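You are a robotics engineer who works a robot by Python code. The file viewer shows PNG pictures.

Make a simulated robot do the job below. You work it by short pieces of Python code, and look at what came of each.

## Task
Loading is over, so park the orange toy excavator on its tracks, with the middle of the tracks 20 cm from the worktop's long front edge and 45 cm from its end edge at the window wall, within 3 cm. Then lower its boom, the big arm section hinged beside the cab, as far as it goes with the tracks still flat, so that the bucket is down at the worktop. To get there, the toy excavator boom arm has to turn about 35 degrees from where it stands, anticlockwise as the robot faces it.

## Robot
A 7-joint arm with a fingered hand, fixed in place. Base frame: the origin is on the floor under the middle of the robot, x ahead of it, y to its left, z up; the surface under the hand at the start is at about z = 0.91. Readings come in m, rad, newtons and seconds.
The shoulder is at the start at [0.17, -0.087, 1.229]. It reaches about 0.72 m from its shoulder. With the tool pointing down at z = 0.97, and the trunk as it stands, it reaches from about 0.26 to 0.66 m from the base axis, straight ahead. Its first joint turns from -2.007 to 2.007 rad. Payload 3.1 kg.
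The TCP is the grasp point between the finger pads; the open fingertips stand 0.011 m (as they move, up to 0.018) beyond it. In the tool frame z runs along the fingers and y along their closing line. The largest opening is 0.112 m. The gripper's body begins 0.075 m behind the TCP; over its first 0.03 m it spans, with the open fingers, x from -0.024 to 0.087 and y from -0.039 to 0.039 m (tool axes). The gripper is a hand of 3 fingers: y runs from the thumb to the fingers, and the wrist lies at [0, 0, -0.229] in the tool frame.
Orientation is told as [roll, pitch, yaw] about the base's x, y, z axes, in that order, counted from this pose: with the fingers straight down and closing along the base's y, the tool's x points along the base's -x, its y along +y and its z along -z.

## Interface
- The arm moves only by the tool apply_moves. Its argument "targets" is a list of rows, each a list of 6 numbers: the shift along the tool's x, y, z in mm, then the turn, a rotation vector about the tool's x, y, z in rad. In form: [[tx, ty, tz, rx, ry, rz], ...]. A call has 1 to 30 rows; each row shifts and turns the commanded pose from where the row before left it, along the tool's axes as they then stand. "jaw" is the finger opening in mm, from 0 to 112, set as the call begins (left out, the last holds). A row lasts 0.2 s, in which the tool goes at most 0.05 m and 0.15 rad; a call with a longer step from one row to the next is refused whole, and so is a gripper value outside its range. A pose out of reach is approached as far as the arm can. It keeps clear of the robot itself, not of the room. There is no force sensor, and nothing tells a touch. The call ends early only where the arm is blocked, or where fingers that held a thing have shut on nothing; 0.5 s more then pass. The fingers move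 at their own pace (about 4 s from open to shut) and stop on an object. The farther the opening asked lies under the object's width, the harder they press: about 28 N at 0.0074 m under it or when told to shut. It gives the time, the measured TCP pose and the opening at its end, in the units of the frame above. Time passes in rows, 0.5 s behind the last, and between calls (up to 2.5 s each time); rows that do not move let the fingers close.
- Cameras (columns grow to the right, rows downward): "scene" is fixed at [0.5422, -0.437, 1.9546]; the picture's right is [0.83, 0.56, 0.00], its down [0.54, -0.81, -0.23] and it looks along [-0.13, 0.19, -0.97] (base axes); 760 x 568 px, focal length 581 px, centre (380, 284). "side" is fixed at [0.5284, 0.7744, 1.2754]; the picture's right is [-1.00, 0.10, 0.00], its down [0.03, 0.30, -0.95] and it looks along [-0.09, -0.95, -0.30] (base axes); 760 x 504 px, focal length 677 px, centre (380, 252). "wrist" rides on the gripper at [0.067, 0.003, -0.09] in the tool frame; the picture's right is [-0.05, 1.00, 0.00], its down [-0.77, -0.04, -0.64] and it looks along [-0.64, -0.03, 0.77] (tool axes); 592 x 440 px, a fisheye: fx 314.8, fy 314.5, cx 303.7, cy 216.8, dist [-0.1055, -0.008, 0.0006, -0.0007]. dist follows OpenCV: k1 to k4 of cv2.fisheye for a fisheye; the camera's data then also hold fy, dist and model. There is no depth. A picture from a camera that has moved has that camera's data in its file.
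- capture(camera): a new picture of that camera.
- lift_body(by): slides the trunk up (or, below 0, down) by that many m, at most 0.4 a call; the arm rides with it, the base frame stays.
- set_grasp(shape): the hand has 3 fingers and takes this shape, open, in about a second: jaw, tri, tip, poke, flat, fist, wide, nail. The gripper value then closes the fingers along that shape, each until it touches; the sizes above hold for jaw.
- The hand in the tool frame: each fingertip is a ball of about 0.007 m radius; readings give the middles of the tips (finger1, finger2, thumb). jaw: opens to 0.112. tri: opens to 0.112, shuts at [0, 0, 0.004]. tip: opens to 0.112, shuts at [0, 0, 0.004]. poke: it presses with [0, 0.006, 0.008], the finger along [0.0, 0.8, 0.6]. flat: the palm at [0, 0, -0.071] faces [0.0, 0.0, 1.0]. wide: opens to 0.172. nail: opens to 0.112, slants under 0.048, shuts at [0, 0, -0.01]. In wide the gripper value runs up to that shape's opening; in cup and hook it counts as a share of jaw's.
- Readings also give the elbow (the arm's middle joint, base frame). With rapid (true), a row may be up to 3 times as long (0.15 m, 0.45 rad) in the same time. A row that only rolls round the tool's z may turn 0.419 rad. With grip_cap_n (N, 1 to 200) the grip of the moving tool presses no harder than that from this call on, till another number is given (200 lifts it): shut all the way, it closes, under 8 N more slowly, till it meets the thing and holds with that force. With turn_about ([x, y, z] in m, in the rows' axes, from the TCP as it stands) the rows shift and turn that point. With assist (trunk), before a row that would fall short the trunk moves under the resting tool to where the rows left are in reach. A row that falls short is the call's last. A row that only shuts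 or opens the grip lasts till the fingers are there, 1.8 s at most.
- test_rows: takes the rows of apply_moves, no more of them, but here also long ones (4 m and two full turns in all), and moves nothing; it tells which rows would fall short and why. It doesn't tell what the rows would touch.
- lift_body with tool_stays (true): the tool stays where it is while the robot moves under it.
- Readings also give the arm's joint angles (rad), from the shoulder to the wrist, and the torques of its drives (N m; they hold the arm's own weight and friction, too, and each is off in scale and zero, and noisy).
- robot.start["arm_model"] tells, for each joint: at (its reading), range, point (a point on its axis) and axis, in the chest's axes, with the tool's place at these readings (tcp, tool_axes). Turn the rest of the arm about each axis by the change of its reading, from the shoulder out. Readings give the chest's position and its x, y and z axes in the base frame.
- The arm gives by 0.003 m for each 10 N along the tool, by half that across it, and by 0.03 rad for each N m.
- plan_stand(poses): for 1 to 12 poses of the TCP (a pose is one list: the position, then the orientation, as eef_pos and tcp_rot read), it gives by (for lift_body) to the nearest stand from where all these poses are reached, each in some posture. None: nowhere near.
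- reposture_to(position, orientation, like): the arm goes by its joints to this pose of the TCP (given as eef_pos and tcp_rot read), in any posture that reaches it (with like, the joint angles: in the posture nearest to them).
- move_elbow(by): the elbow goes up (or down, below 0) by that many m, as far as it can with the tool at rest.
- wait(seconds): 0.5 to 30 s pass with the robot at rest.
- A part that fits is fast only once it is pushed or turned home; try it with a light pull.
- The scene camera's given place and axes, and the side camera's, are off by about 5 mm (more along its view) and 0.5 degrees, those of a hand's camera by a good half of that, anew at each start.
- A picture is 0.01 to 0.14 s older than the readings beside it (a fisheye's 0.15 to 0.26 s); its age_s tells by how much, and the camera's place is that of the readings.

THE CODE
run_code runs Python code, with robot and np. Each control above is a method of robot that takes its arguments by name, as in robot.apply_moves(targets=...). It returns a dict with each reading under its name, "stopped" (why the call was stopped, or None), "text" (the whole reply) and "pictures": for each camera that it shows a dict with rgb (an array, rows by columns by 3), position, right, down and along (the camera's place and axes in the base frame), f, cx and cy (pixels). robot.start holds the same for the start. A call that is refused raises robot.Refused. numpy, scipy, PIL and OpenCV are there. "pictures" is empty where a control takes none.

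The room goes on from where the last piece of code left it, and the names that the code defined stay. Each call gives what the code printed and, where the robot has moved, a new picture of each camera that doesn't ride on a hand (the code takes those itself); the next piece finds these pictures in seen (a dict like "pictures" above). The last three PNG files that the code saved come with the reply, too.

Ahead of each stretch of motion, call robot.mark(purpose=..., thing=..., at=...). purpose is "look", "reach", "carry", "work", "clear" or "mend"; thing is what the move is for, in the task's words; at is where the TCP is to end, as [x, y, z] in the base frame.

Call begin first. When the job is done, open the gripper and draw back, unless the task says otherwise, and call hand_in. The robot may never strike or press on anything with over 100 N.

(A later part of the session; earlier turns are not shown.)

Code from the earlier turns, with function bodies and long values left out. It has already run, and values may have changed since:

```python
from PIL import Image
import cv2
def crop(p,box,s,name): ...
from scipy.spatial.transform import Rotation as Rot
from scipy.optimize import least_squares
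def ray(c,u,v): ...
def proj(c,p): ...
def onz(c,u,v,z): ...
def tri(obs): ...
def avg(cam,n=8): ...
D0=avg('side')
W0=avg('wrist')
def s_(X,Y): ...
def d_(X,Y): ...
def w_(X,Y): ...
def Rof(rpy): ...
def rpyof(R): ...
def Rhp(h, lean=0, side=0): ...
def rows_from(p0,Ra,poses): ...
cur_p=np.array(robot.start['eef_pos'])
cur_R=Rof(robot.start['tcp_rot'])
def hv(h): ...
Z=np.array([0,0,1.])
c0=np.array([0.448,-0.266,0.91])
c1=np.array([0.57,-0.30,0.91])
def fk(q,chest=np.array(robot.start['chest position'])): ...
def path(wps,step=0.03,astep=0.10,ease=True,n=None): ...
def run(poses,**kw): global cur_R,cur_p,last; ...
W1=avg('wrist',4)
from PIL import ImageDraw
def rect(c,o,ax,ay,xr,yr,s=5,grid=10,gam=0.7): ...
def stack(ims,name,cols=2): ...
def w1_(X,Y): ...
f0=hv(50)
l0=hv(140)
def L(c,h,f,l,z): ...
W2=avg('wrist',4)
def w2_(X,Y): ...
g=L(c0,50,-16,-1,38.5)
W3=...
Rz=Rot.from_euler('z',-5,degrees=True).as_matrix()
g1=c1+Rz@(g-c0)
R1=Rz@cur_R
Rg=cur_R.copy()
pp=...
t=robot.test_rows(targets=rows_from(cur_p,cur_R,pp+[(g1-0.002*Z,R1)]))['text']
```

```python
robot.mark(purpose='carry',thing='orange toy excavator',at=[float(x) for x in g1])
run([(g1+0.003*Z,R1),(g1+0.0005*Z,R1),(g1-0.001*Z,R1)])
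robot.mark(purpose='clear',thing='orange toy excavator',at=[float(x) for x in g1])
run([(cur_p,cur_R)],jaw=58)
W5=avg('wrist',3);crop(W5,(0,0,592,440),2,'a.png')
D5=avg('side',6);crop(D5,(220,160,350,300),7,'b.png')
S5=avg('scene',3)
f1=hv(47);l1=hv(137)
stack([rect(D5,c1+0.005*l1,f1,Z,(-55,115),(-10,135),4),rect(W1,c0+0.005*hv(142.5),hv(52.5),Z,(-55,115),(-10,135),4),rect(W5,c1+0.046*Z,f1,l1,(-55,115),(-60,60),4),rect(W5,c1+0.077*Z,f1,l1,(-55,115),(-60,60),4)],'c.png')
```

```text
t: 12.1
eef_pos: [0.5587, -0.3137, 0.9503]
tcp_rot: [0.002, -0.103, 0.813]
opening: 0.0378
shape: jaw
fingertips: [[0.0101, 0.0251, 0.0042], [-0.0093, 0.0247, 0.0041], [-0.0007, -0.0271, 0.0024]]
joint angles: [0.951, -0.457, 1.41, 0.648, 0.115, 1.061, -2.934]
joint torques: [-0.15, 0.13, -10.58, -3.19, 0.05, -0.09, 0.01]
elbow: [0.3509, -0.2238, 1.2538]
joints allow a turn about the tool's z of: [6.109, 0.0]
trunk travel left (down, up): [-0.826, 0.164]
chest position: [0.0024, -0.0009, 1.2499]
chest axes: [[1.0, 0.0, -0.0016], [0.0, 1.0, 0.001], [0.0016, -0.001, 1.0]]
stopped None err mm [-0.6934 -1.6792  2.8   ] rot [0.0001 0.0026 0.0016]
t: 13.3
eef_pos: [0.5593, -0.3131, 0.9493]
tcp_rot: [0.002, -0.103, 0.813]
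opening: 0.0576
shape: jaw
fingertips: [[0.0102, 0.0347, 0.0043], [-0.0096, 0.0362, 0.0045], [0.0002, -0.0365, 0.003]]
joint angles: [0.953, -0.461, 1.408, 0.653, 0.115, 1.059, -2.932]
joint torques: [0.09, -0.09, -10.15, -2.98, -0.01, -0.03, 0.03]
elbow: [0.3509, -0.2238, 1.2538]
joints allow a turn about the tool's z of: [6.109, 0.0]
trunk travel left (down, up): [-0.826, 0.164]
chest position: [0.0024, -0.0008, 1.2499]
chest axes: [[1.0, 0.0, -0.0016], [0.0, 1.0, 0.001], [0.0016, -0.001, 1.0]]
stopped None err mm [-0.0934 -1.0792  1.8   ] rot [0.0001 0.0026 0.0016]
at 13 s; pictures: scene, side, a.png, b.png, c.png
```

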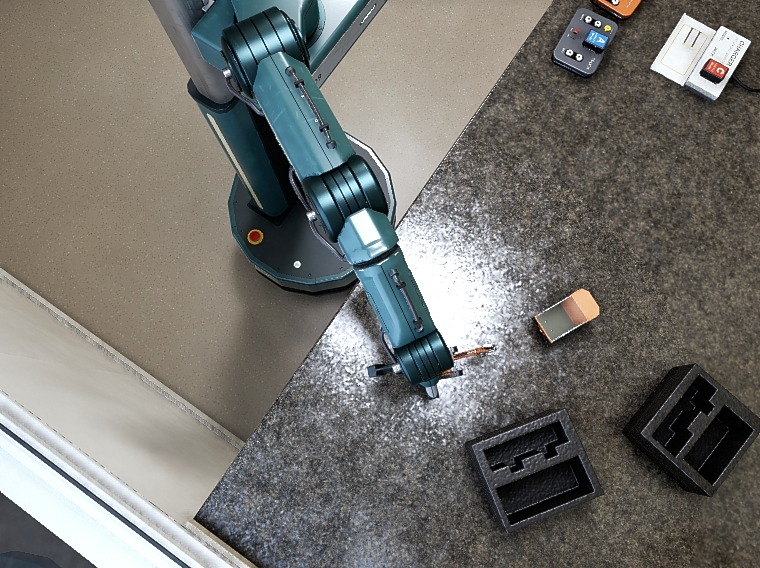

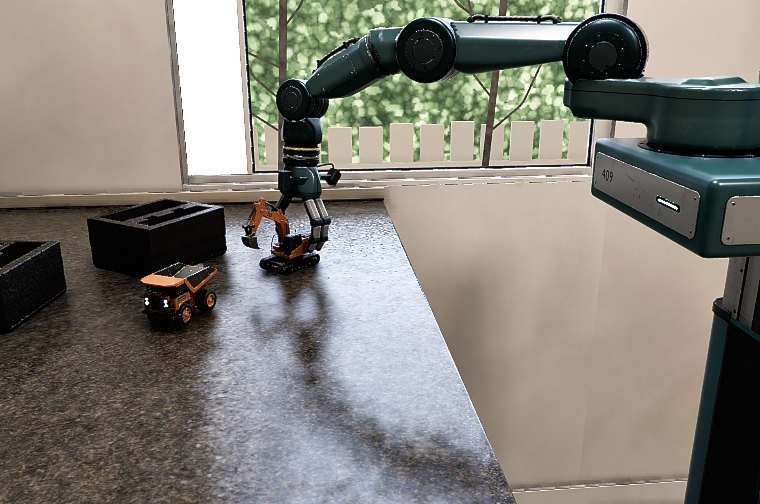

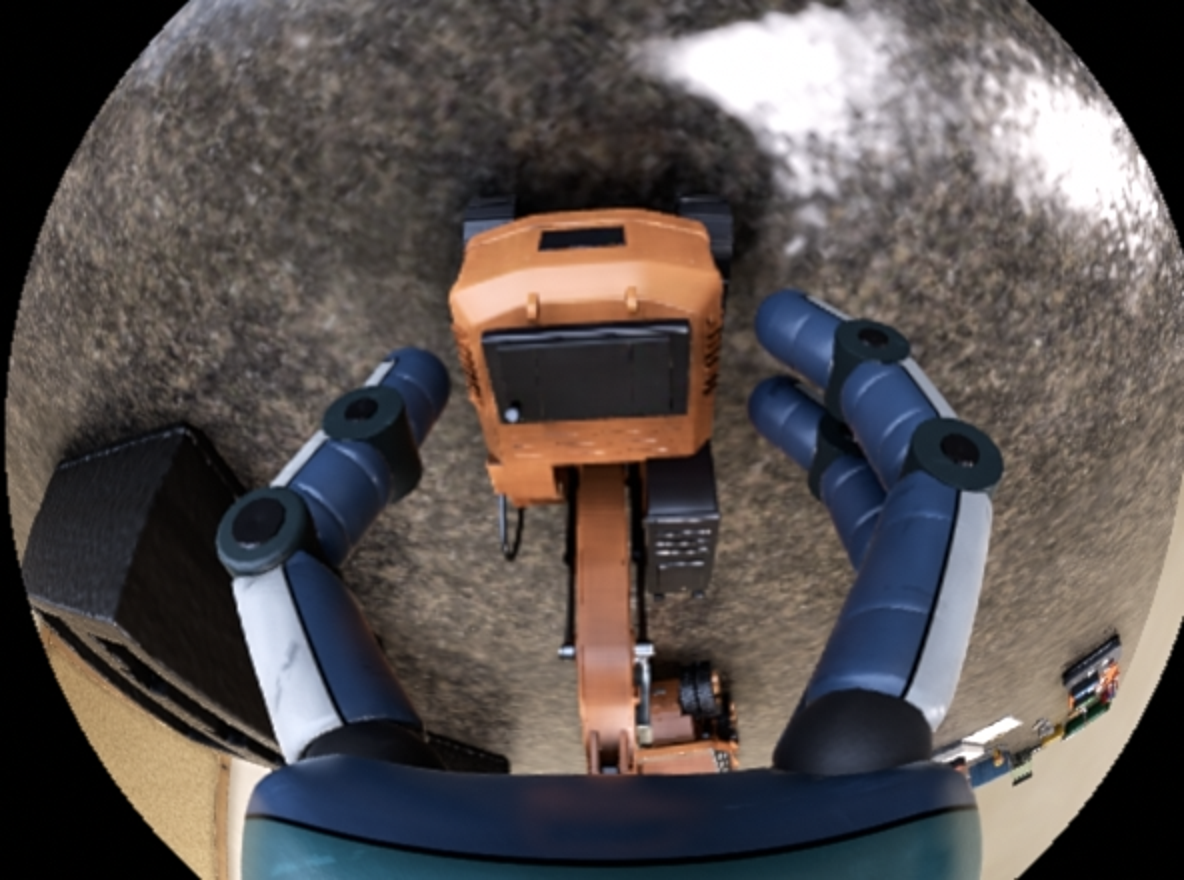

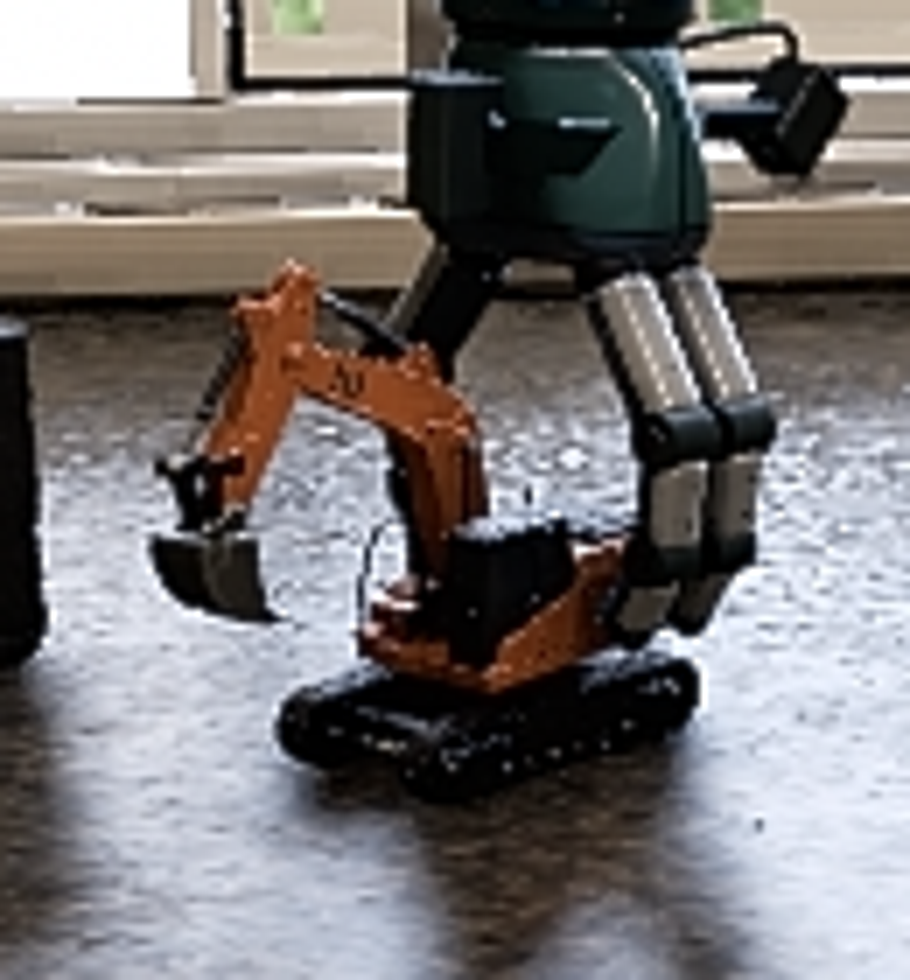

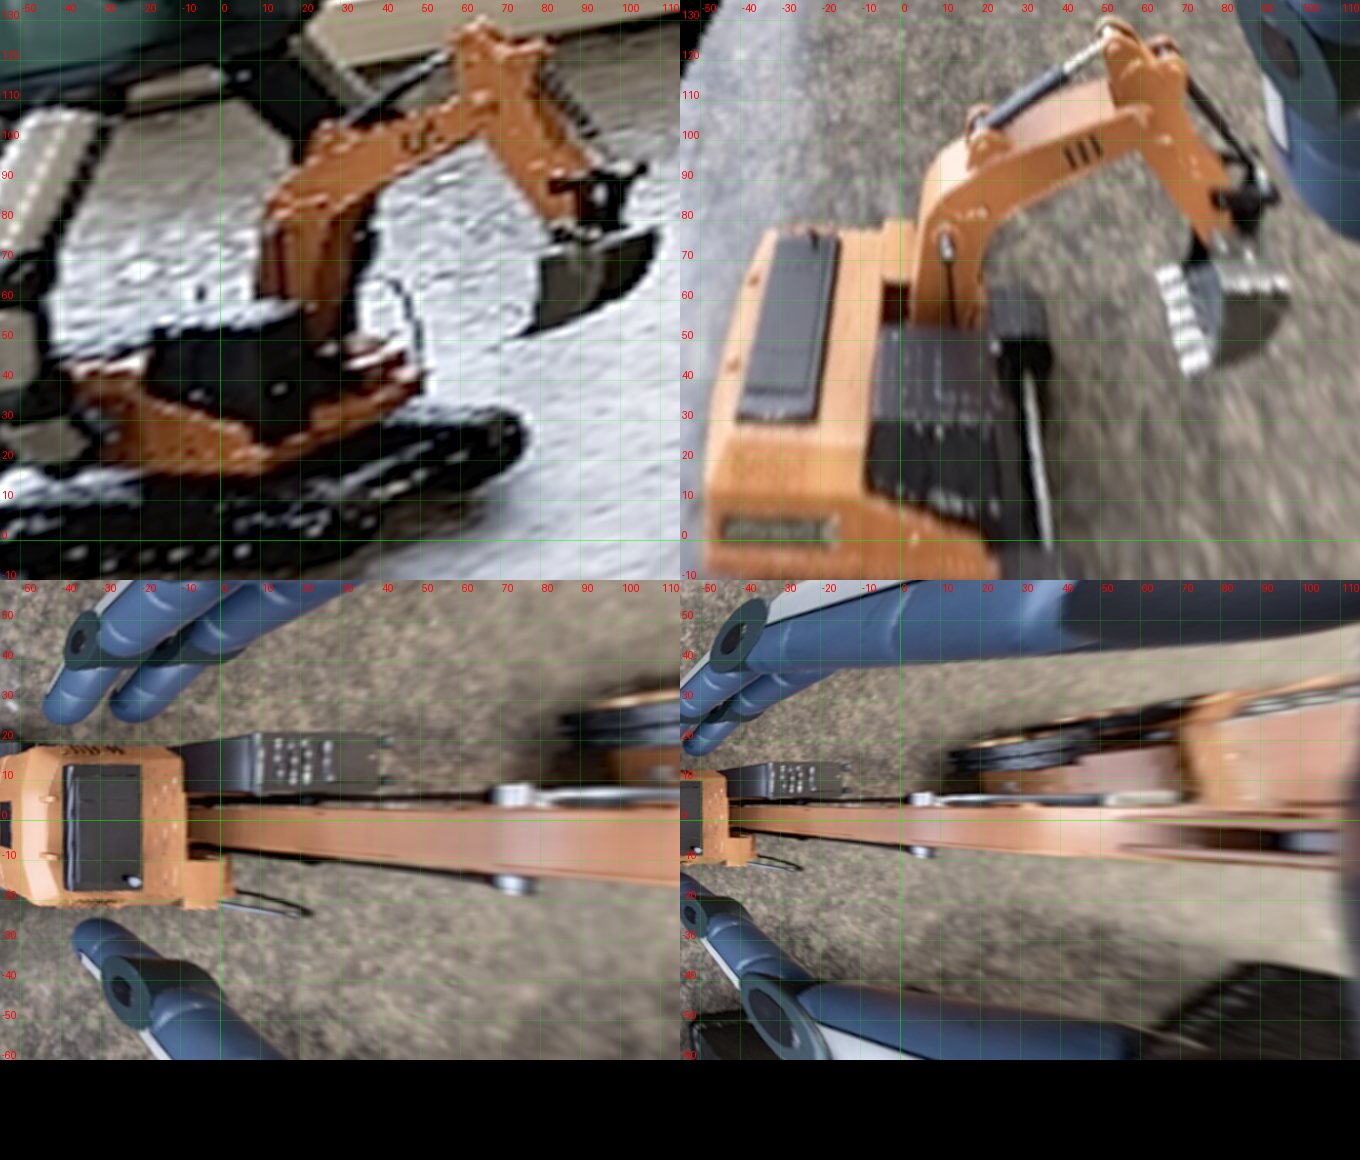

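```python
def overlay(c,box,s,pts=(),balls=(),name=None,gam=0.7):
    im=(255*(c['rgb']/255.)**gam).astype(np.uint8)
    im=Image.fromarray(im).crop(box);im=im.resize((im.width*s,im.height*s),Image.BICUBIC);d=ImageDraw.Draw(im)
    for p in pts:
        u,v=(proj(c,p)-box[:2])*s;d.line([(u-5,v),(u+5,v)],fill='lime');d.line([(u,v-5),(u,v+5)],fill='lime')
    for p,r in balls:
        n=p-c['position'];n/=np.linalg.norm(n);a=np.cross(n,c['down']);a/=np.linalg.norm(a);b=np.cross(n,a)
        d.line([tuple((proj(c,p+r*(a*np.cos(t)+b*np.sin(t)))-box[:2])*s) for t in np.linspace(0,6.29,40)],fill='yellow')
    if name: im.save(name)
    return im
pm=np.array(last['eef_pos']);Rm=Rof(last['tcp_rot'])
print('cam in tool',Rm.T@(W5['position']-pm))
overlay(W5,(170,90,440,390),4,balls=[(pm+Rm@np.array(t),0.007) for t in last['fingertips']],name='a.png')
overlay(W2,(220,60,380,370),4,name='b.png')
overlay(W3,(220,90,380,400),4,name='c.png')
```

```text
cam in tool [ 0.0671  0.0047 -0.0899]
at 13 s; pictures: a.png, b.png, c.png
```

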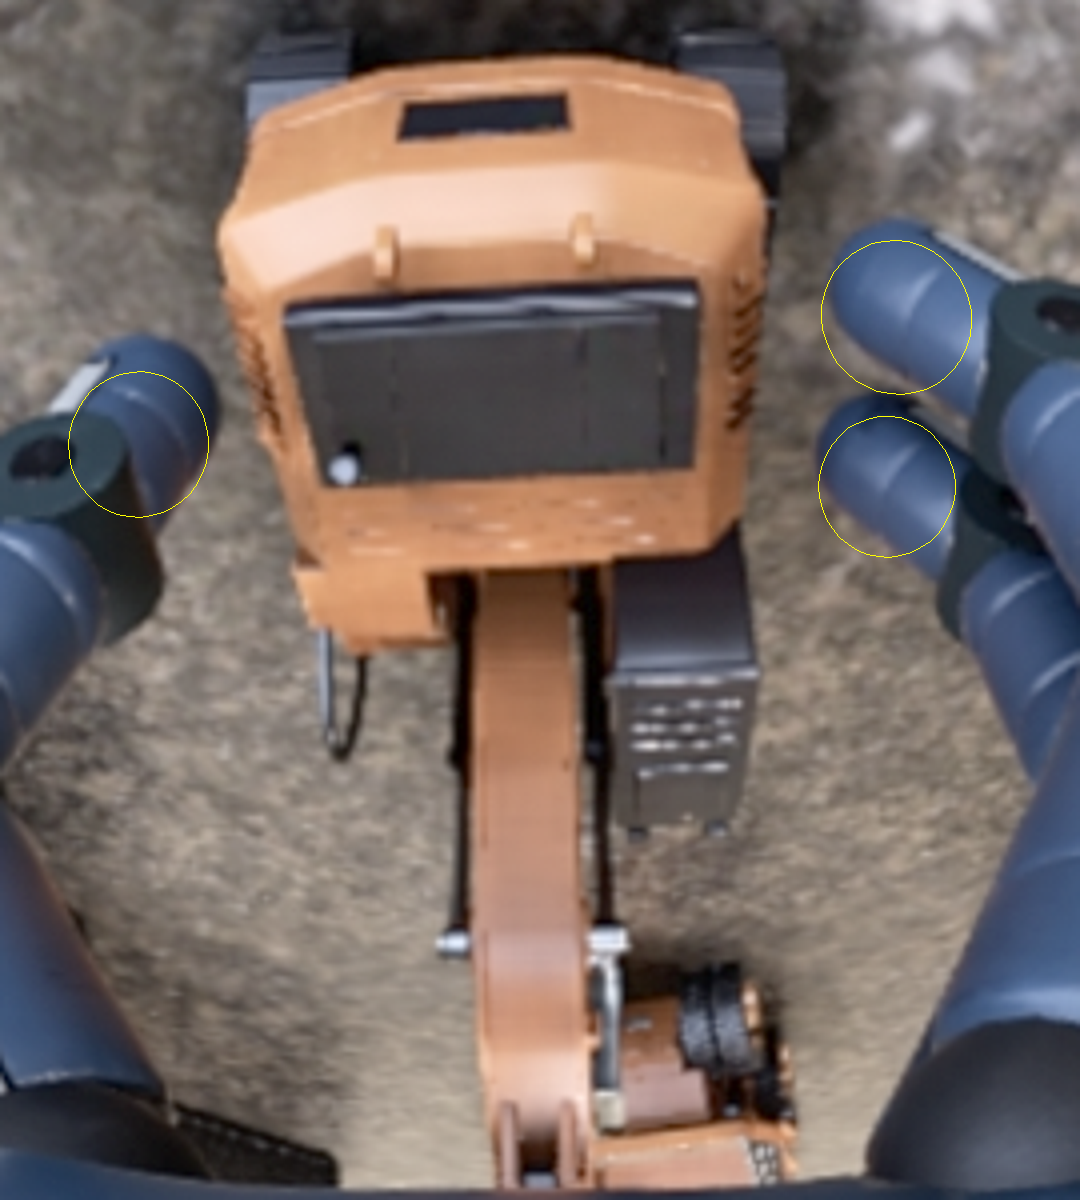

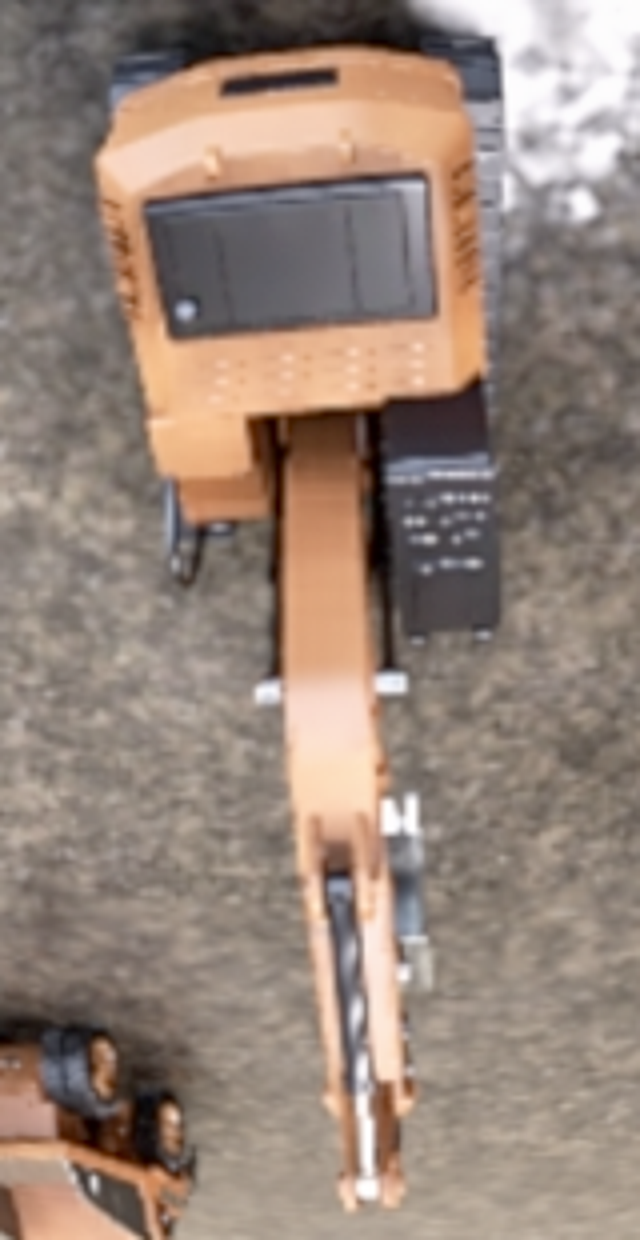

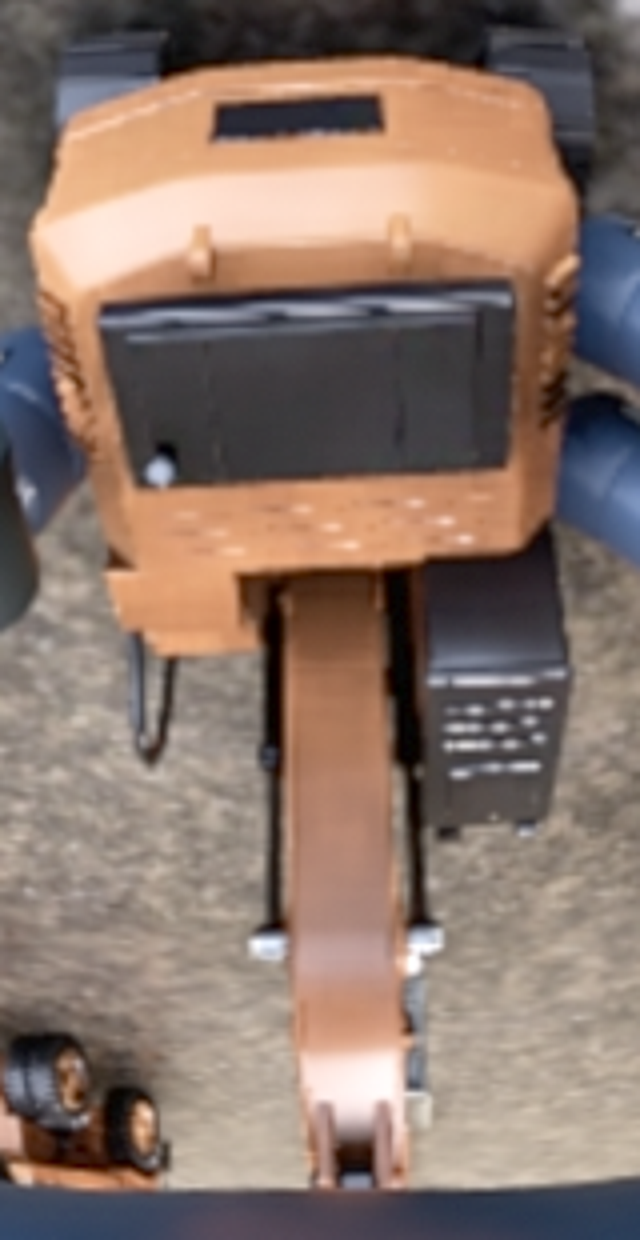

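```python
a2=lambda X,Y:(2,220+X/4,60+Y/4);a3=lambda X,Y:(3,220+X/4,90+Y/4);a1=lambda X,Y:(1,41+X/6,-17+Y/6);a0=lambda X,Y:(0,50+X/9,95+Y/9)
a5=lambda X,Y:(170+X/4,90+Y/4)
Ws=[W0,W1,W2,W3]
F={'hoodFL':[a0(232,350),a1(563,297),a2(437,316),a3(507,466)],
'hoodFR':[a1(410,423),a2(172,339),a3(137,488)],
'exh':[a0(170,490),a1(381,387),a2(186,311),a3(160,470)],
'eyeL':[a1(468,222),a2(346,146),a3(400,238)],
'eyeR':[a1(397,285),a2(211,160),a3(201,250)],
'kneeL':[a0(243,565),a1(503,573),a2(405,682),a3(442,937)],
'kneeR':[a2(255,691),a3(251,945)],
'lampR':[a1(627,570),a2(417,638),a3(446,834)],
'rodend':[a1(455,1088),a2(367,1188)],
'stickpin':[a0(365,840),a1(572,1022),a2(412,1097)],
'toothL':[a0(610,620),a1(802,818),a2(414,795)],
'deckFL':[a0(485,350),a1(793,447)],
'text':[a0(328,757),a1(540,880)],
'link':[a0(595,885),a1(760,1128)],
}
# table texture matches
sift=cv2.SIFT_create(3000,contrastThreshold=0.01)
def top(c,o,half=0.12,s=1500):
    xs=np.arange(-half*s,half*s)/s;X,Y=np.meshgrid(xs,xs);Pw=o+np.stack([X,Y,0*X],-1);uv=proj(c,Pw).astype(np.float32)
    return cv2.remap(cv2.cvtColor(c['rgb'],cv2.COLOR_RGB2GRAY),uv[...,0]-.5,uv[...,1]-.5,cv2.INTER_CUBIC),uv,Pw
TM=[]
for i,j in [(0,1),(1,2),(2,3),(1,3)]:
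    o=np.array([0.49,-0.24 if i else -0.1,0.909]);A,uA,Pw=top(Ws[i],o);B,uB,_=top(Ws[j],o)
    A=cv2.GaussianBlur(A,(0,0),1);B=cv2.GaussianBlur(B,(0,0),1);n=0
    for y in range(30,330,20):
        for x in range(30,330,20):
            a=A[y-14:y+15,x-14:x+15]
            if a.min()<25 or a.std()>22: continue
            r=cv2.matchTemplate(B[y-26:y+27,x-26:x+27],a,cv2.TM_CCOEFF_NORMED);_,m,_,(bx,by)=cv2.minMaxLoc(r)
            if m>0.8 and 0<bx<24 and 0<by<24: TM.append(((i,*uA[y,x]),(j,*uB[y+by-12,x+bx-12])));n+=1
    print(i,j,n)
def corr(c,x):
    c=dict(c);M=np.stack([c['right'],c['down'],c['along']],1);c['position']=c['position']+M@x[:3];M=M@Rot.from_rotvec(x[3:6]).as_matrix()
    c['right'],c['down'],c['along']=M.T;return c
tips=[pm+Rm@np.array(t) for t in last['fingertips']];tipuv=[a5(905,296),a5(886,466),a5(146,408)]
names=list(F)
X0=np.r_[np.zeros(6),0.909,np.concatenate([tri([(Ws[i],u,v) for i,u,v in F[k]])[0] for k in names])]
def res(x):
    C=[corr(w,x) for w in Ws];r=[x[:3]/0.003,x[3:6]/0.005]
    for n,k in enumerate(names):
        for i,u,v in F[k]: r.append((proj(C[i],x[7+3*n:10+3*n])-(u,v))/0.8)
    c5=corr(W5,x)
    for t,uv in zip(tips,tipuv): r.append((proj(c5,t)-uv)/1.5)
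    for a,b in TM: r.append((proj(C[b[0]],onz(C[a[0]],a[1],a[2],x[6]))-b[1:])/2.5)
    return np.concatenate(r)
sol=least_squares(res,X0,loss='soft_l1',x_scale=0.001);xc=sol.x[:6];print(sol.x[:7],np.median(abs(sol.fun)))
PT={k:sol.x[7+3*n:10+3*n] for n,k in enumerate(names)}
for k,p in PT.items(): print(k,np.array([(p-c0)@hv(52.5),(p-c0)@hv(142.5),p[2]-.91])*1000)
O5={'hoodFL':a5(692,467),'hoodFR':a5(322,487),'exh':a5(343,468),'eyeL':a5(584,237),'eyeR':a5(384,250),'kneeL':a5(628,938),'kneeR':a5(437,943),'lampR':a5(636,835)}
def T5(y,p): return c1+np.array([y[0],y[1],y[3]])+Rot.from_euler('z',y[2]).as_matrix()@(p-c0)
s5=least_squares(lambda y:np.concatenate([proj(corr(W5,xc),T5(y,PT[k]))-O5[k] for k in O5]),[0,0,-0.09,0]);print(s5.x,s5.fun)
```

```text
0 1 142
1 2 43
2 3 50
1 3 23
[-0.0014  0.0018 -0.0002 -0.0039  0.0031 -0.0008  0.9104] 0.1655463214169231
hoodFL [-17.7734  13.752   49.2938]
hoodFR [-17.3327 -16.9635  49.3497]
exh [-24.7646 -13.3804  55.3316]
eyeL [-40.196    5.6018  48.8273]
eyeR [-39.9622  -8.7093  48.6135]
kneeL [12.4745  6.7651 77.6248]
kneeR [ 13.3703 -10.0247  77.0579]
lampR [24.5413  8.6348 59.4682]
rodend [ 55.612   -1.2719 123.823 ]
stickpin [ 61.1644   4.5422 108.8018]
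toothL [71.3532  6.8469 49.7526]
deckFL [24.5061 20.9162 26.0591]
text [46.8645  4.3405 99.8876]
link [93.2463  2.2005 89.6943]
[-0.0009 -0.0026 -0.0871 -0.0002] [ 0.116  -0.7042  0.2994 -0.1083  0.0655  0.5368 -0.0192  0.0179  0.0455
  0.0695 -0.5769  0.6087  0.1051  0.3687 -0.079  -0.9258]
at 13 s; pictures: none, as the robot has not moved
```

```python
cO=L(c0,52.5,2.5,-1.6,0);hO=52.8
cT=T5(s5.x,cO);cT[2]=0.91;hT=hO+np.degrees(s5.x[2]);print(cT,hT)
fT=hv(hT);lT=hv(hT+90)
stack([rect(corr(c,xc),cO+0.005*hv(hO+90),hv(hO),Z,(-20,105),(15,135),6) for c in (W0,W1)],'a.png')
stack([rect(corr(c,xc),cO+0.0095*hv(hO+90),hv(hO),Z,(-20,105),(15,135),6) for c in (W0,W1)],'b.png')
# side camera: pixel offset from known toy points
print(proj(D0,PT['deckFL'])-d_(595,722)[1:],proj(D0,PT['text'])-d_(415,282)[1:],proj(D0,PT['kneeL'])-d_(535,355)[1:])
print(proj(D5,T5(s5.x,PT['deckFL']))-(220+485/7,160+692/7),proj(D5,T5(s5.x,PT['text']))-(220+346/7,160+381/7))
```

```text
[ 0.572  -0.3018  0.91  ] 47.81165214052944
[ 0.4091 -0.1202] [1.1572 0.2133] [2.8452 2.0294]
[ 2.0615 -1.4597] [ 2.3777 -0.244 ]
at 13 s; pictures: a.png, b.png
```

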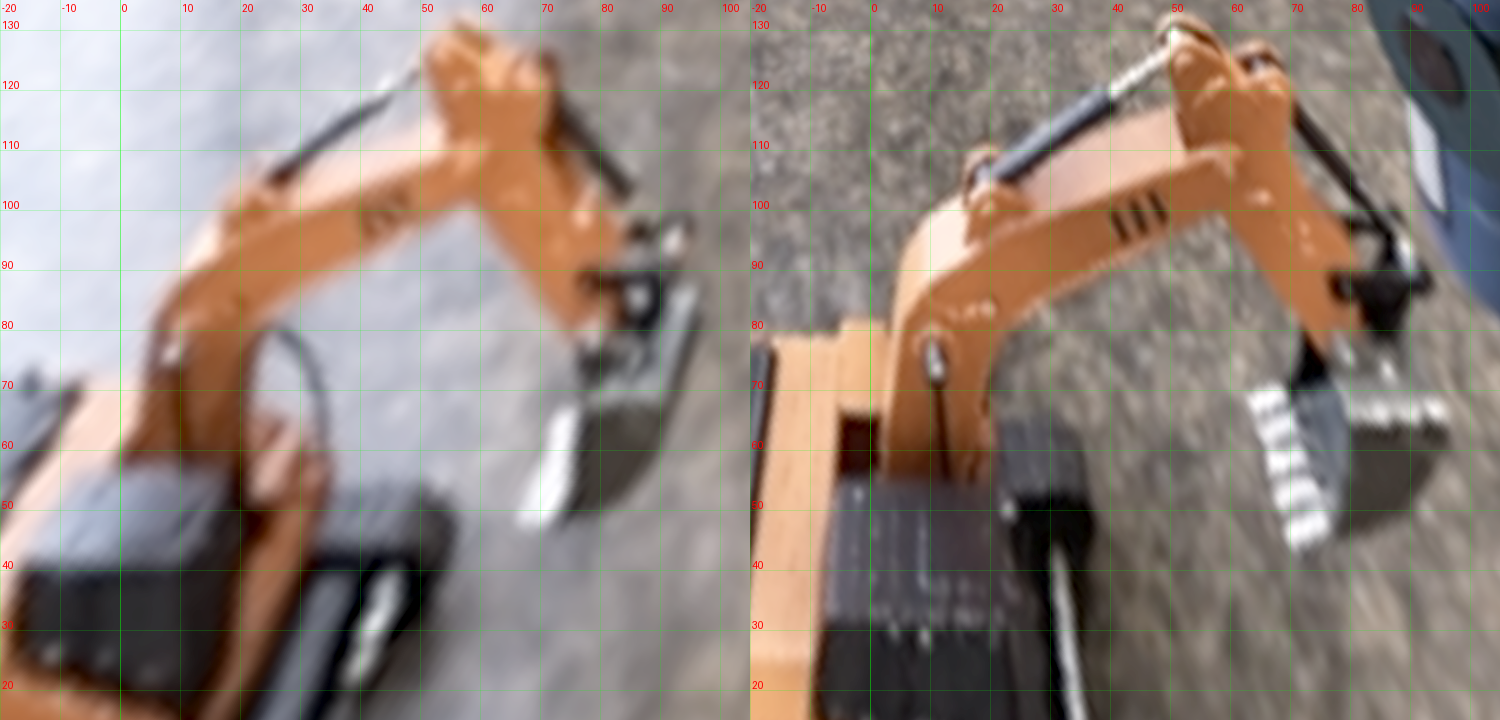

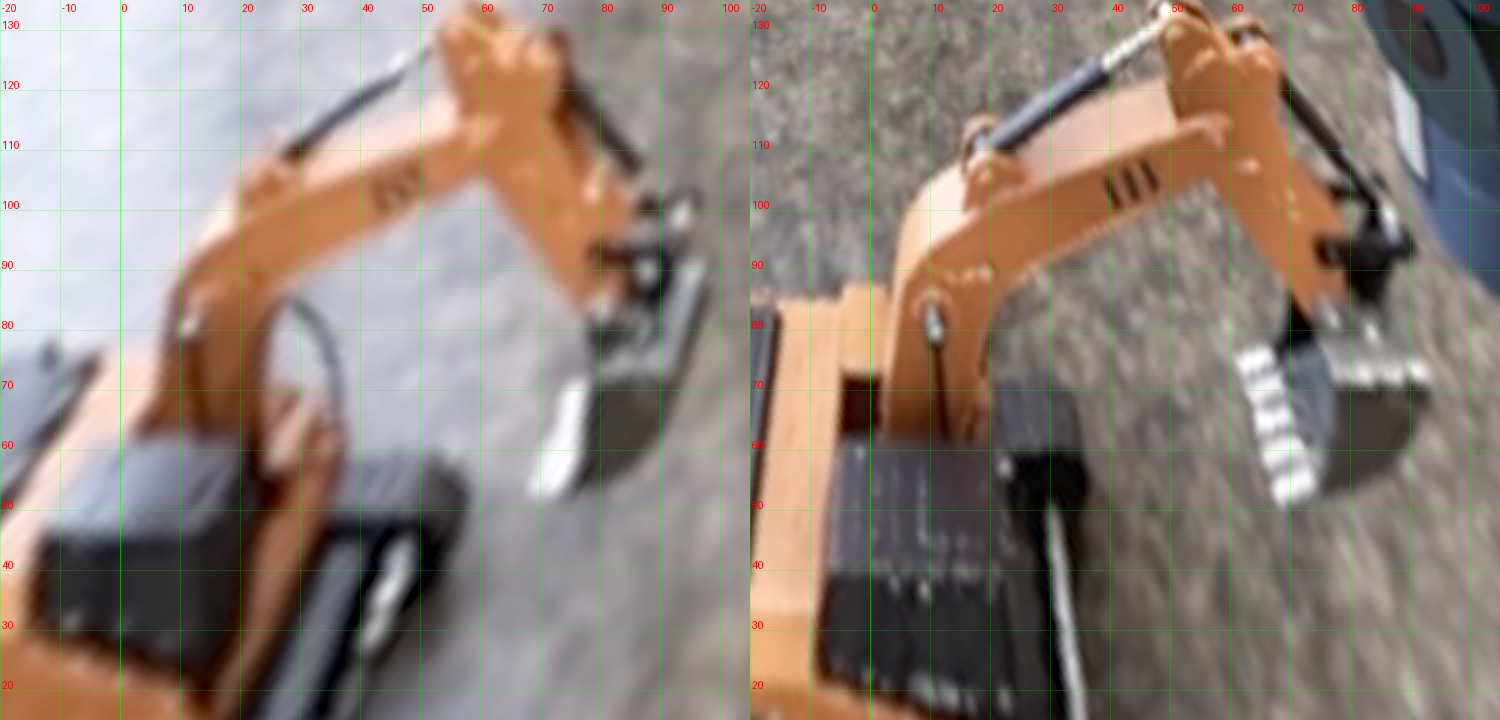

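```python
Rb=Rhp(hT,-38,0)
def Rboom(lean,side): return (Rot.from_rotvec(-fT*np.radians(side)).as_matrix())@Rhp(hT,lean,0)
tipc=L(cT,hT,26,0,89.3)
def boompose(th,side,hinge=(5,35)):
    H=L(cT,hT,hinge[0],0,hinge[1]);Q=Rot.from_rotvec(lT*np.radians(th)).as_matrix()
    R=Q@Rhp(hT,-38,side)
    return H+Q@(tipc-H)-R@np.array([0,0,0.0038])-0.0012*Z,R
for side in (3,5,6,8):
    pp=path([(L(cT,hT,-6,0,68),Rhp(hT,-20,side/2)),boompose(0,side)],step=0.012,astep=0.07)
    print(side,len(pp),robot.test_rows(targets=rows_from(cur_p,cur_R,pp+[boompose(t,side) for t in range(4,45,4)]))['text'].split('\n')[0])
```

```text
3 11 would fall short: row 7, 8, 9, 11, 22 (row 7: joint 4, 7 at its end (1 is at the shoulder); short by 0.003 m and 0.035 rad; another posture of the arm reaches the last pose; with assist the robot looks for a place from which the rows are in reach)
5 11 would fall short: row 8, 9, 11 (row 8: joint 4, 7 at its end (1 is at the shoulder); short by 0.006 m and 0.052 rad; another posture of the arm reaches the last pose; with assist the robot looks for a place from which the rows are in reach)
6 11 would fall short: row 9, 11 (row 9: joint 4, 7 at its end (1 is at the shoulder); short by 0.006 m and 0.052 rad; another posture of the arm reaches the last pose; with assist the robot looks for a place from which the rows are in reach)
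8 11 would fall short: row 9, 11 (row 9: joint 4, 7 at its end (1 is at the shoulder); short by 0.006 m and 0.052 rad; another posture of the arm reaches the last pose; with assist the robot looks for a place from which the rows are in reach)
at 13 s; pictures: scene, side
```

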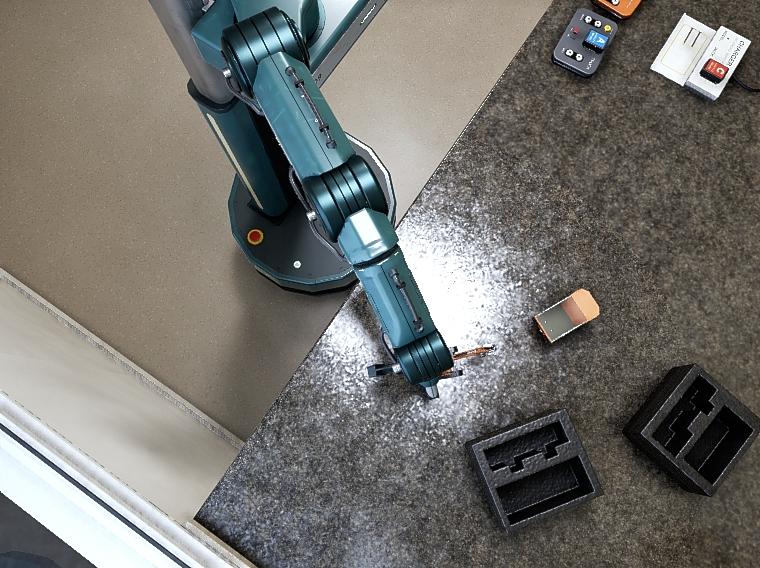

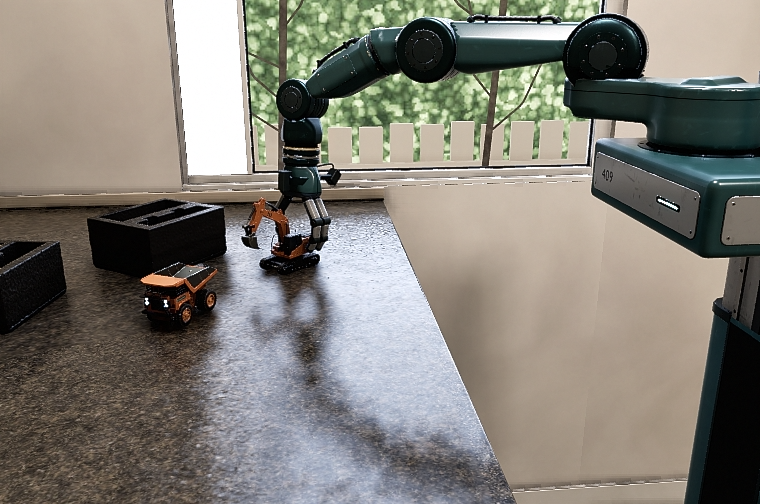

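```python
qn=np.array(last['joint angles']);ch=np.array(last['chest position'])
print(fk(qn,ch)[0],last['eef_pos'])
def ik(p,R,q1,q0,ch=ch):
    def r(x):
        a,B,_=fk(np.r_[q1,x],ch);return np.r_[a-p,0.2*Rot.from_matrix(B@R.T).as_rotvec()]
    s=least_squares(r,q0[1:]);return np.r_[q1,s.x],np.linalg.norm(s.fun)
def boompose(th,side,lean=-38,hinge=(5,35),tip=(26,0,89.3),dz=-0.0012):
    H=L(cT,hT,hinge[0],0,hinge[1]);Q=Rot.from_rotvec(lT*np.radians(th)).as_matrix()
    R=Q@Rhp(hT,lean,side)
    return H+Q@(L(cT,hT,*tip)-H)-R@np.array([0,0,0.0038])+dz*Z,R
for lean,side in [(-38,6),(-32,7),(-28,8),(-24,10)]:
    for q1 in (1.0,1.15,1.3):
        print(lean,side,q1,*ik(*boompose(0,side,lean),q1,qn))
    for dzc in (-0.06,0.06): print('   trunk',dzc,*ik(*boompose(0,side,lean),1.1,qn,ch+dzc*Z))
    print('   end',*ik(*boompose(41,side,lean),0.55,qn))
    pp=path([(L(cT,hT,-4,0,68),Rhp(hT,(lean-6)/2,side*0.7)),boompose(0,side,lean)],step=0.012,astep=0.07)
    print(side,len(pp),robot.test_rows(targets=rows_from(cur_p,cur_R,pp+[boompose(t,side,lean) for t in range(4,45,4)]))['text'].split('\n')[0])
```

```text
[ 0.5585 -0.3124  0.9505] [0.5593, -0.3131, 0.9493]
-38 6 1.0 [ 1.     -0.3596  1.1889  1.1121  0.8991  0.8708 -3.6224] 7.243607665863162e-14
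-38 6 1.15 [ 1.15   -0.5537  1.2362  1.0084  0.8733  0.8804 -3.5377] 2.713498350366183e-14
-38 6 1.3 [ 1.3    -0.742   1.3158  0.837   0.8247  0.9179 -3.4235] 3.3146618781165453e-10
   trunk -0.06 [ 1.1    -0.4898  1.049   1.1103  0.8213  0.9454 -3.4663] 9.123066259794752e-09
   trunk 0.06 [ 1.1    -0.4895  1.4364  0.8735  0.9133  0.8479 -3.6135] 2.364162884676842e-12
   end [ 0.55   -0.1853  1.2794  0.8125 -0.1058  0.9741 -2.7166] 9.861093908065123e-09
6 11 would fall short: row 9, 11 (row 9: joint 4, 7 at its end (1 is at the shoulder); short by 0.006 m and 0.052 rad; another posture of the arm reaches the last pose; with assist the robot looks for a place from which the rows are in reach)
-32 7 1.0 [ 1.     -0.4081  1.1399  1.1494  0.7825  0.7926 -3.5097] 6.799949085627166e-09
-32 7 1.15 [ 1.15   -0.6012  1.1905  1.0398  0.7472  0.8122 -3.4193] 1.0270128353750716e-08
-32 7 1.3 [ 1.3    -0.788   1.2723  0.8651  0.6926  0.8623 -3.3063] 8.197811968695781e-11
   trunk -0.06 [ 1.1    -0.5376  1.0119  1.1217  0.6909  0.8923 -3.3459] 2.456841128271352e-09
   trunk 0.06 [ 1.1    -0.5373  1.3757  0.9392  0.805   0.7592 -3.5138] 3.4041127992869605e-08
   end [ 0.55   -0.2377  1.3376  0.7046 -0.2221  1.0627 -2.6224] 3.475658304781392e-08
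7 9 every row is in reach
-28 8 1.0 [ 1.     -0.443   1.1098  1.1757  0.6959  0.7389 -3.4245] 2.8155022121889256e-09
-28 8 1.15 [ 1.15   -0.6354  1.1625  1.0623  0.6547  0.7659 -3.3313] 6.337437624552944e-09
-28 8 1.3 [ 1.3    -0.8213  1.2455  0.8857  0.5979  0.8245 -3.2211] 4.8968416039799036e-11
   trunk -0.06 [ 1.1    -0.5721  0.9884  1.1334  0.5982  0.8557 -3.2604] 1.5913495527183408e-09
   trunk 0.06 [ 1.1    -0.5718  1.3398  0.9799  0.722   0.699  -3.4336] 1.3357158892617553e-08
   end [ 0.55   -0.2726  1.3834  0.6256 -0.295   1.1238 -2.5716] 1.0003374893057863e-12
8 8 every row is in reach
-24 10 1.0 [ 1.     -0.482   1.0711  1.2292  0.6136  0.659  -3.3434] 1.0227751174408272e-12
-24 10 1.15 [ 1.15   -0.6738  1.1241  1.1151  0.5649  0.6919 -3.2466] 1.973923397373603e-08
-24 10 1.3 [ 1.3    -0.8588  1.2045  0.9441  0.5054  0.7554 -3.14  ] 1.2748000947353141e-10
   trunk -0.06 [ 1.1    -0.6107  0.9531  1.1765  0.5063  0.7916 -3.1775] 2.0866343399229053e-09
   trunk 0.06 [ 1.1    -0.6105  1.2955  1.0488  0.6455  0.611  -3.3588] 6.705722770268679e-15
   end [ 0.55   -0.3101  1.4017  0.612  -0.3794  1.1407 -2.5094] 3.9355126912576986e-12
10 8 every row is in reach
at 13 s; pictures: scene, side
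```

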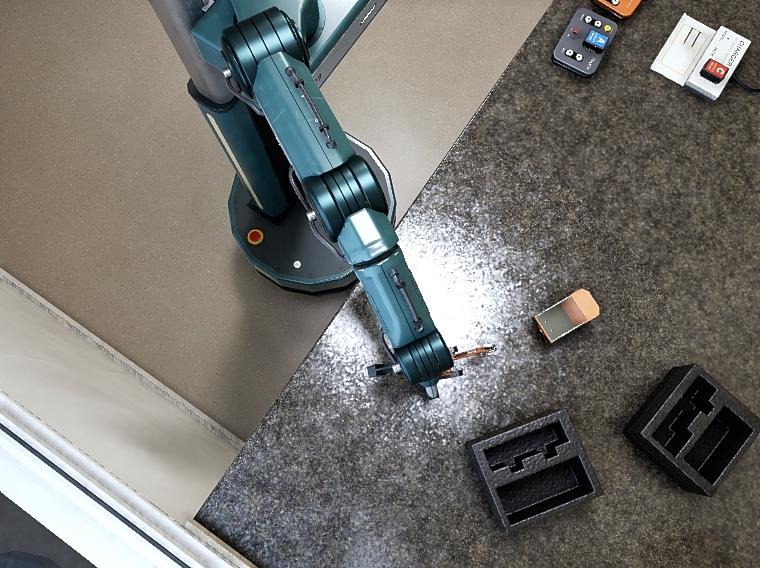

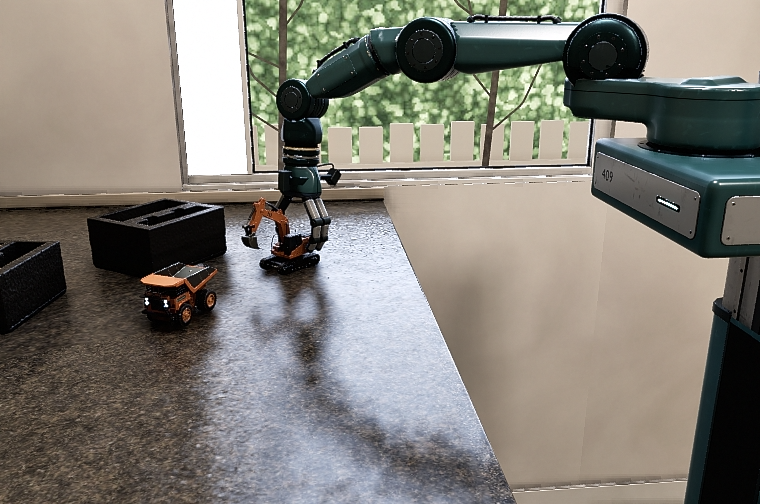

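```python
def ik7(p,R,q7,q0,ch=ch):
    def r(x):
        a,B,_=fk(np.r_[x,q7],ch);return np.r_[a-p,0.2*Rot.from_matrix(B@R.T).as_rotvec()]
    s=least_squares(r,q0[:6]);return np.r_[s.x,q7],round(np.linalg.norm(s.fun),5)
def boompose(th,side,lean,yo=0,hinge=(5,35),tip=(29,0,91.5),dz=-0.0012):
    H=L(cT,hT,hinge[0],0,hinge[1]);Q=Rot.from_rotvec(lT*np.radians(th)).as_matrix()
    R=Q@Rhp(hT,lean,side)@Rot.from_euler('z',yo,degrees=True).as_matrix()
    return H+Q@(L(cT,hT,*tip)-H)-R@np.array([0,0,0.0038])+dz*Z,R
for lean,side,yo in [(-28,8,0),(-28,8,4),(-26,8,3),(-24,9,0),(-24,9,3),(-22,10,2)]:
    print(lean,side,yo,*ik7(*boompose(0,side,lean,yo),-3.0,np.array([1.4,-1,1.25,.8,.5,.8,-3])))
    print('   end',*ik(*boompose(41,side,lean,yo),0.5,qn))
```

```text
-28 8 0 [ 1.4795 -1.0401  1.5036  0.3403  0.4822  1.0534 -3.    ] 0.0
   end [ 0.5    -0.215   1.3837  0.6262 -0.2952  1.1208 -2.5785] 4.986363072106917e-11
-28 8 4 [ 1.444  -0.999   1.3961  0.561   0.5179  0.9565 -3.    ] 0.0
   end [ 0.5    -0.215   1.3838  0.6262 -0.2952  1.1208 -2.5087] 1.6239336140933176e-10
-26 8 3 [ 1.4125 -0.9771  1.3616  0.6161  0.4806  0.937  -3.    ] 0.0
   end [ 0.5    -0.2303  1.4416  0.5151 -0.3197  1.1943 -2.5213] 1.4820338884566191e-08
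-24 9 0 [ 1.433  -1.0193  1.3638  0.5987  0.4256  0.9285 -3.    ] 0.0
   end [ 0.5    -0.2488  1.4522  0.5057 -0.3604  1.2033 -2.546 ] 1.2531708724377922e-08
-24 9 3 [ 1.3756 -0.9521  1.2919  0.7478  0.4543  0.8624 -3.    ] 0.0
   end [ 0.5    -0.2488  1.4522  0.5057 -0.3604  1.2033 -2.4936] 2.7047966556817977e-08
-22 10 2 [ 1.3435 -0.933   1.2434  0.8374  0.4181  0.8063 -3.    ] 0.0
   end [ 0.5    -0.2671  1.4669  0.4893 -0.4001  1.2165 -2.4863] 2.725575840253916e-13
at 13 s; pictures: none, as the robot has not moved
```

```python
bp=lambda th,**k: boompose(th,9,-24,3,**{'tip':(27,0,91.7),**k})
pp=path([(L(cT,hT,-6,0,70),Rhp(hT-2,-14,6)),bp(0)],step=0.011,astep=0.06)
t=robot.test_rows(targets=rows_from(cur_p,cur_R,pp+[bp(t) for t in range(4,45,4)]))['text'];print(t)
if t.startswith('every'):
    robot.mark(purpose='reach',thing='toy excavator boom',at=[float(x) for x in bp(0)[0]])
    run(pp)
    W6=corr(avg('wrist',3),xc)
    prof=[(10,87),(20,94),(30,99),(40,103),(50,107)]
    overlay(W6,(120,0,480,330),3,pts=[T5(s5.x,PT[k]) for k in ('kneeL','kneeR','rodend','exh','lampR','stickpin')]+[L(cT,hT,f,s,z) for f,z in prof for s in(-5,5)],name='a.png')
    D6=avg('side',6);crop(D6,(220,150,350,290),7,'b.png')
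```

```text
every row is in reach
fingertips at the last pose, as now bent (base frame): [[0.579, -0.241, 0.968], [0.591, -0.227, 0.961], [0.638, -0.282, 0.978]]
t: 15.5
eef_pos: [0.588, -0.2839, 1.0059]
tcp_rot: [-0.131, -0.426, 0.78]
opening: 0.0576
shape: jaw
fingertips: [[0.0093, 0.0354, 0.0045], [-0.0096, 0.0362, 0.0045], [0.0002, -0.0365, 0.003]]
joint angles: [1.363, -0.93, 1.265, 0.777, 0.459, 0.866, -3.012]
joint torques: [-0.41, 0.26, -10.12, -3.14, 0.19, -0.05, -0.01]
elbow: [0.3006, -0.2355, 1.2861]
joints allow a turn about the tool's z of: [6.283, 0.0]
trunk travel left (down, up): [-0.826, 0.164]
chest position: [0.0019, -0.0012, 1.2481]
chest axes: [[1.0, 0.0, -0.0009], [0.0, 1.0, 0.0011], [0.0009, -0.0011, 1.0]]
stopped None err mm [-0.6677 -1.3278  1.9713] rot [0.0015 0.0021 0.0035]
at 16 s; pictures: scene, side, a.png, b.png
```

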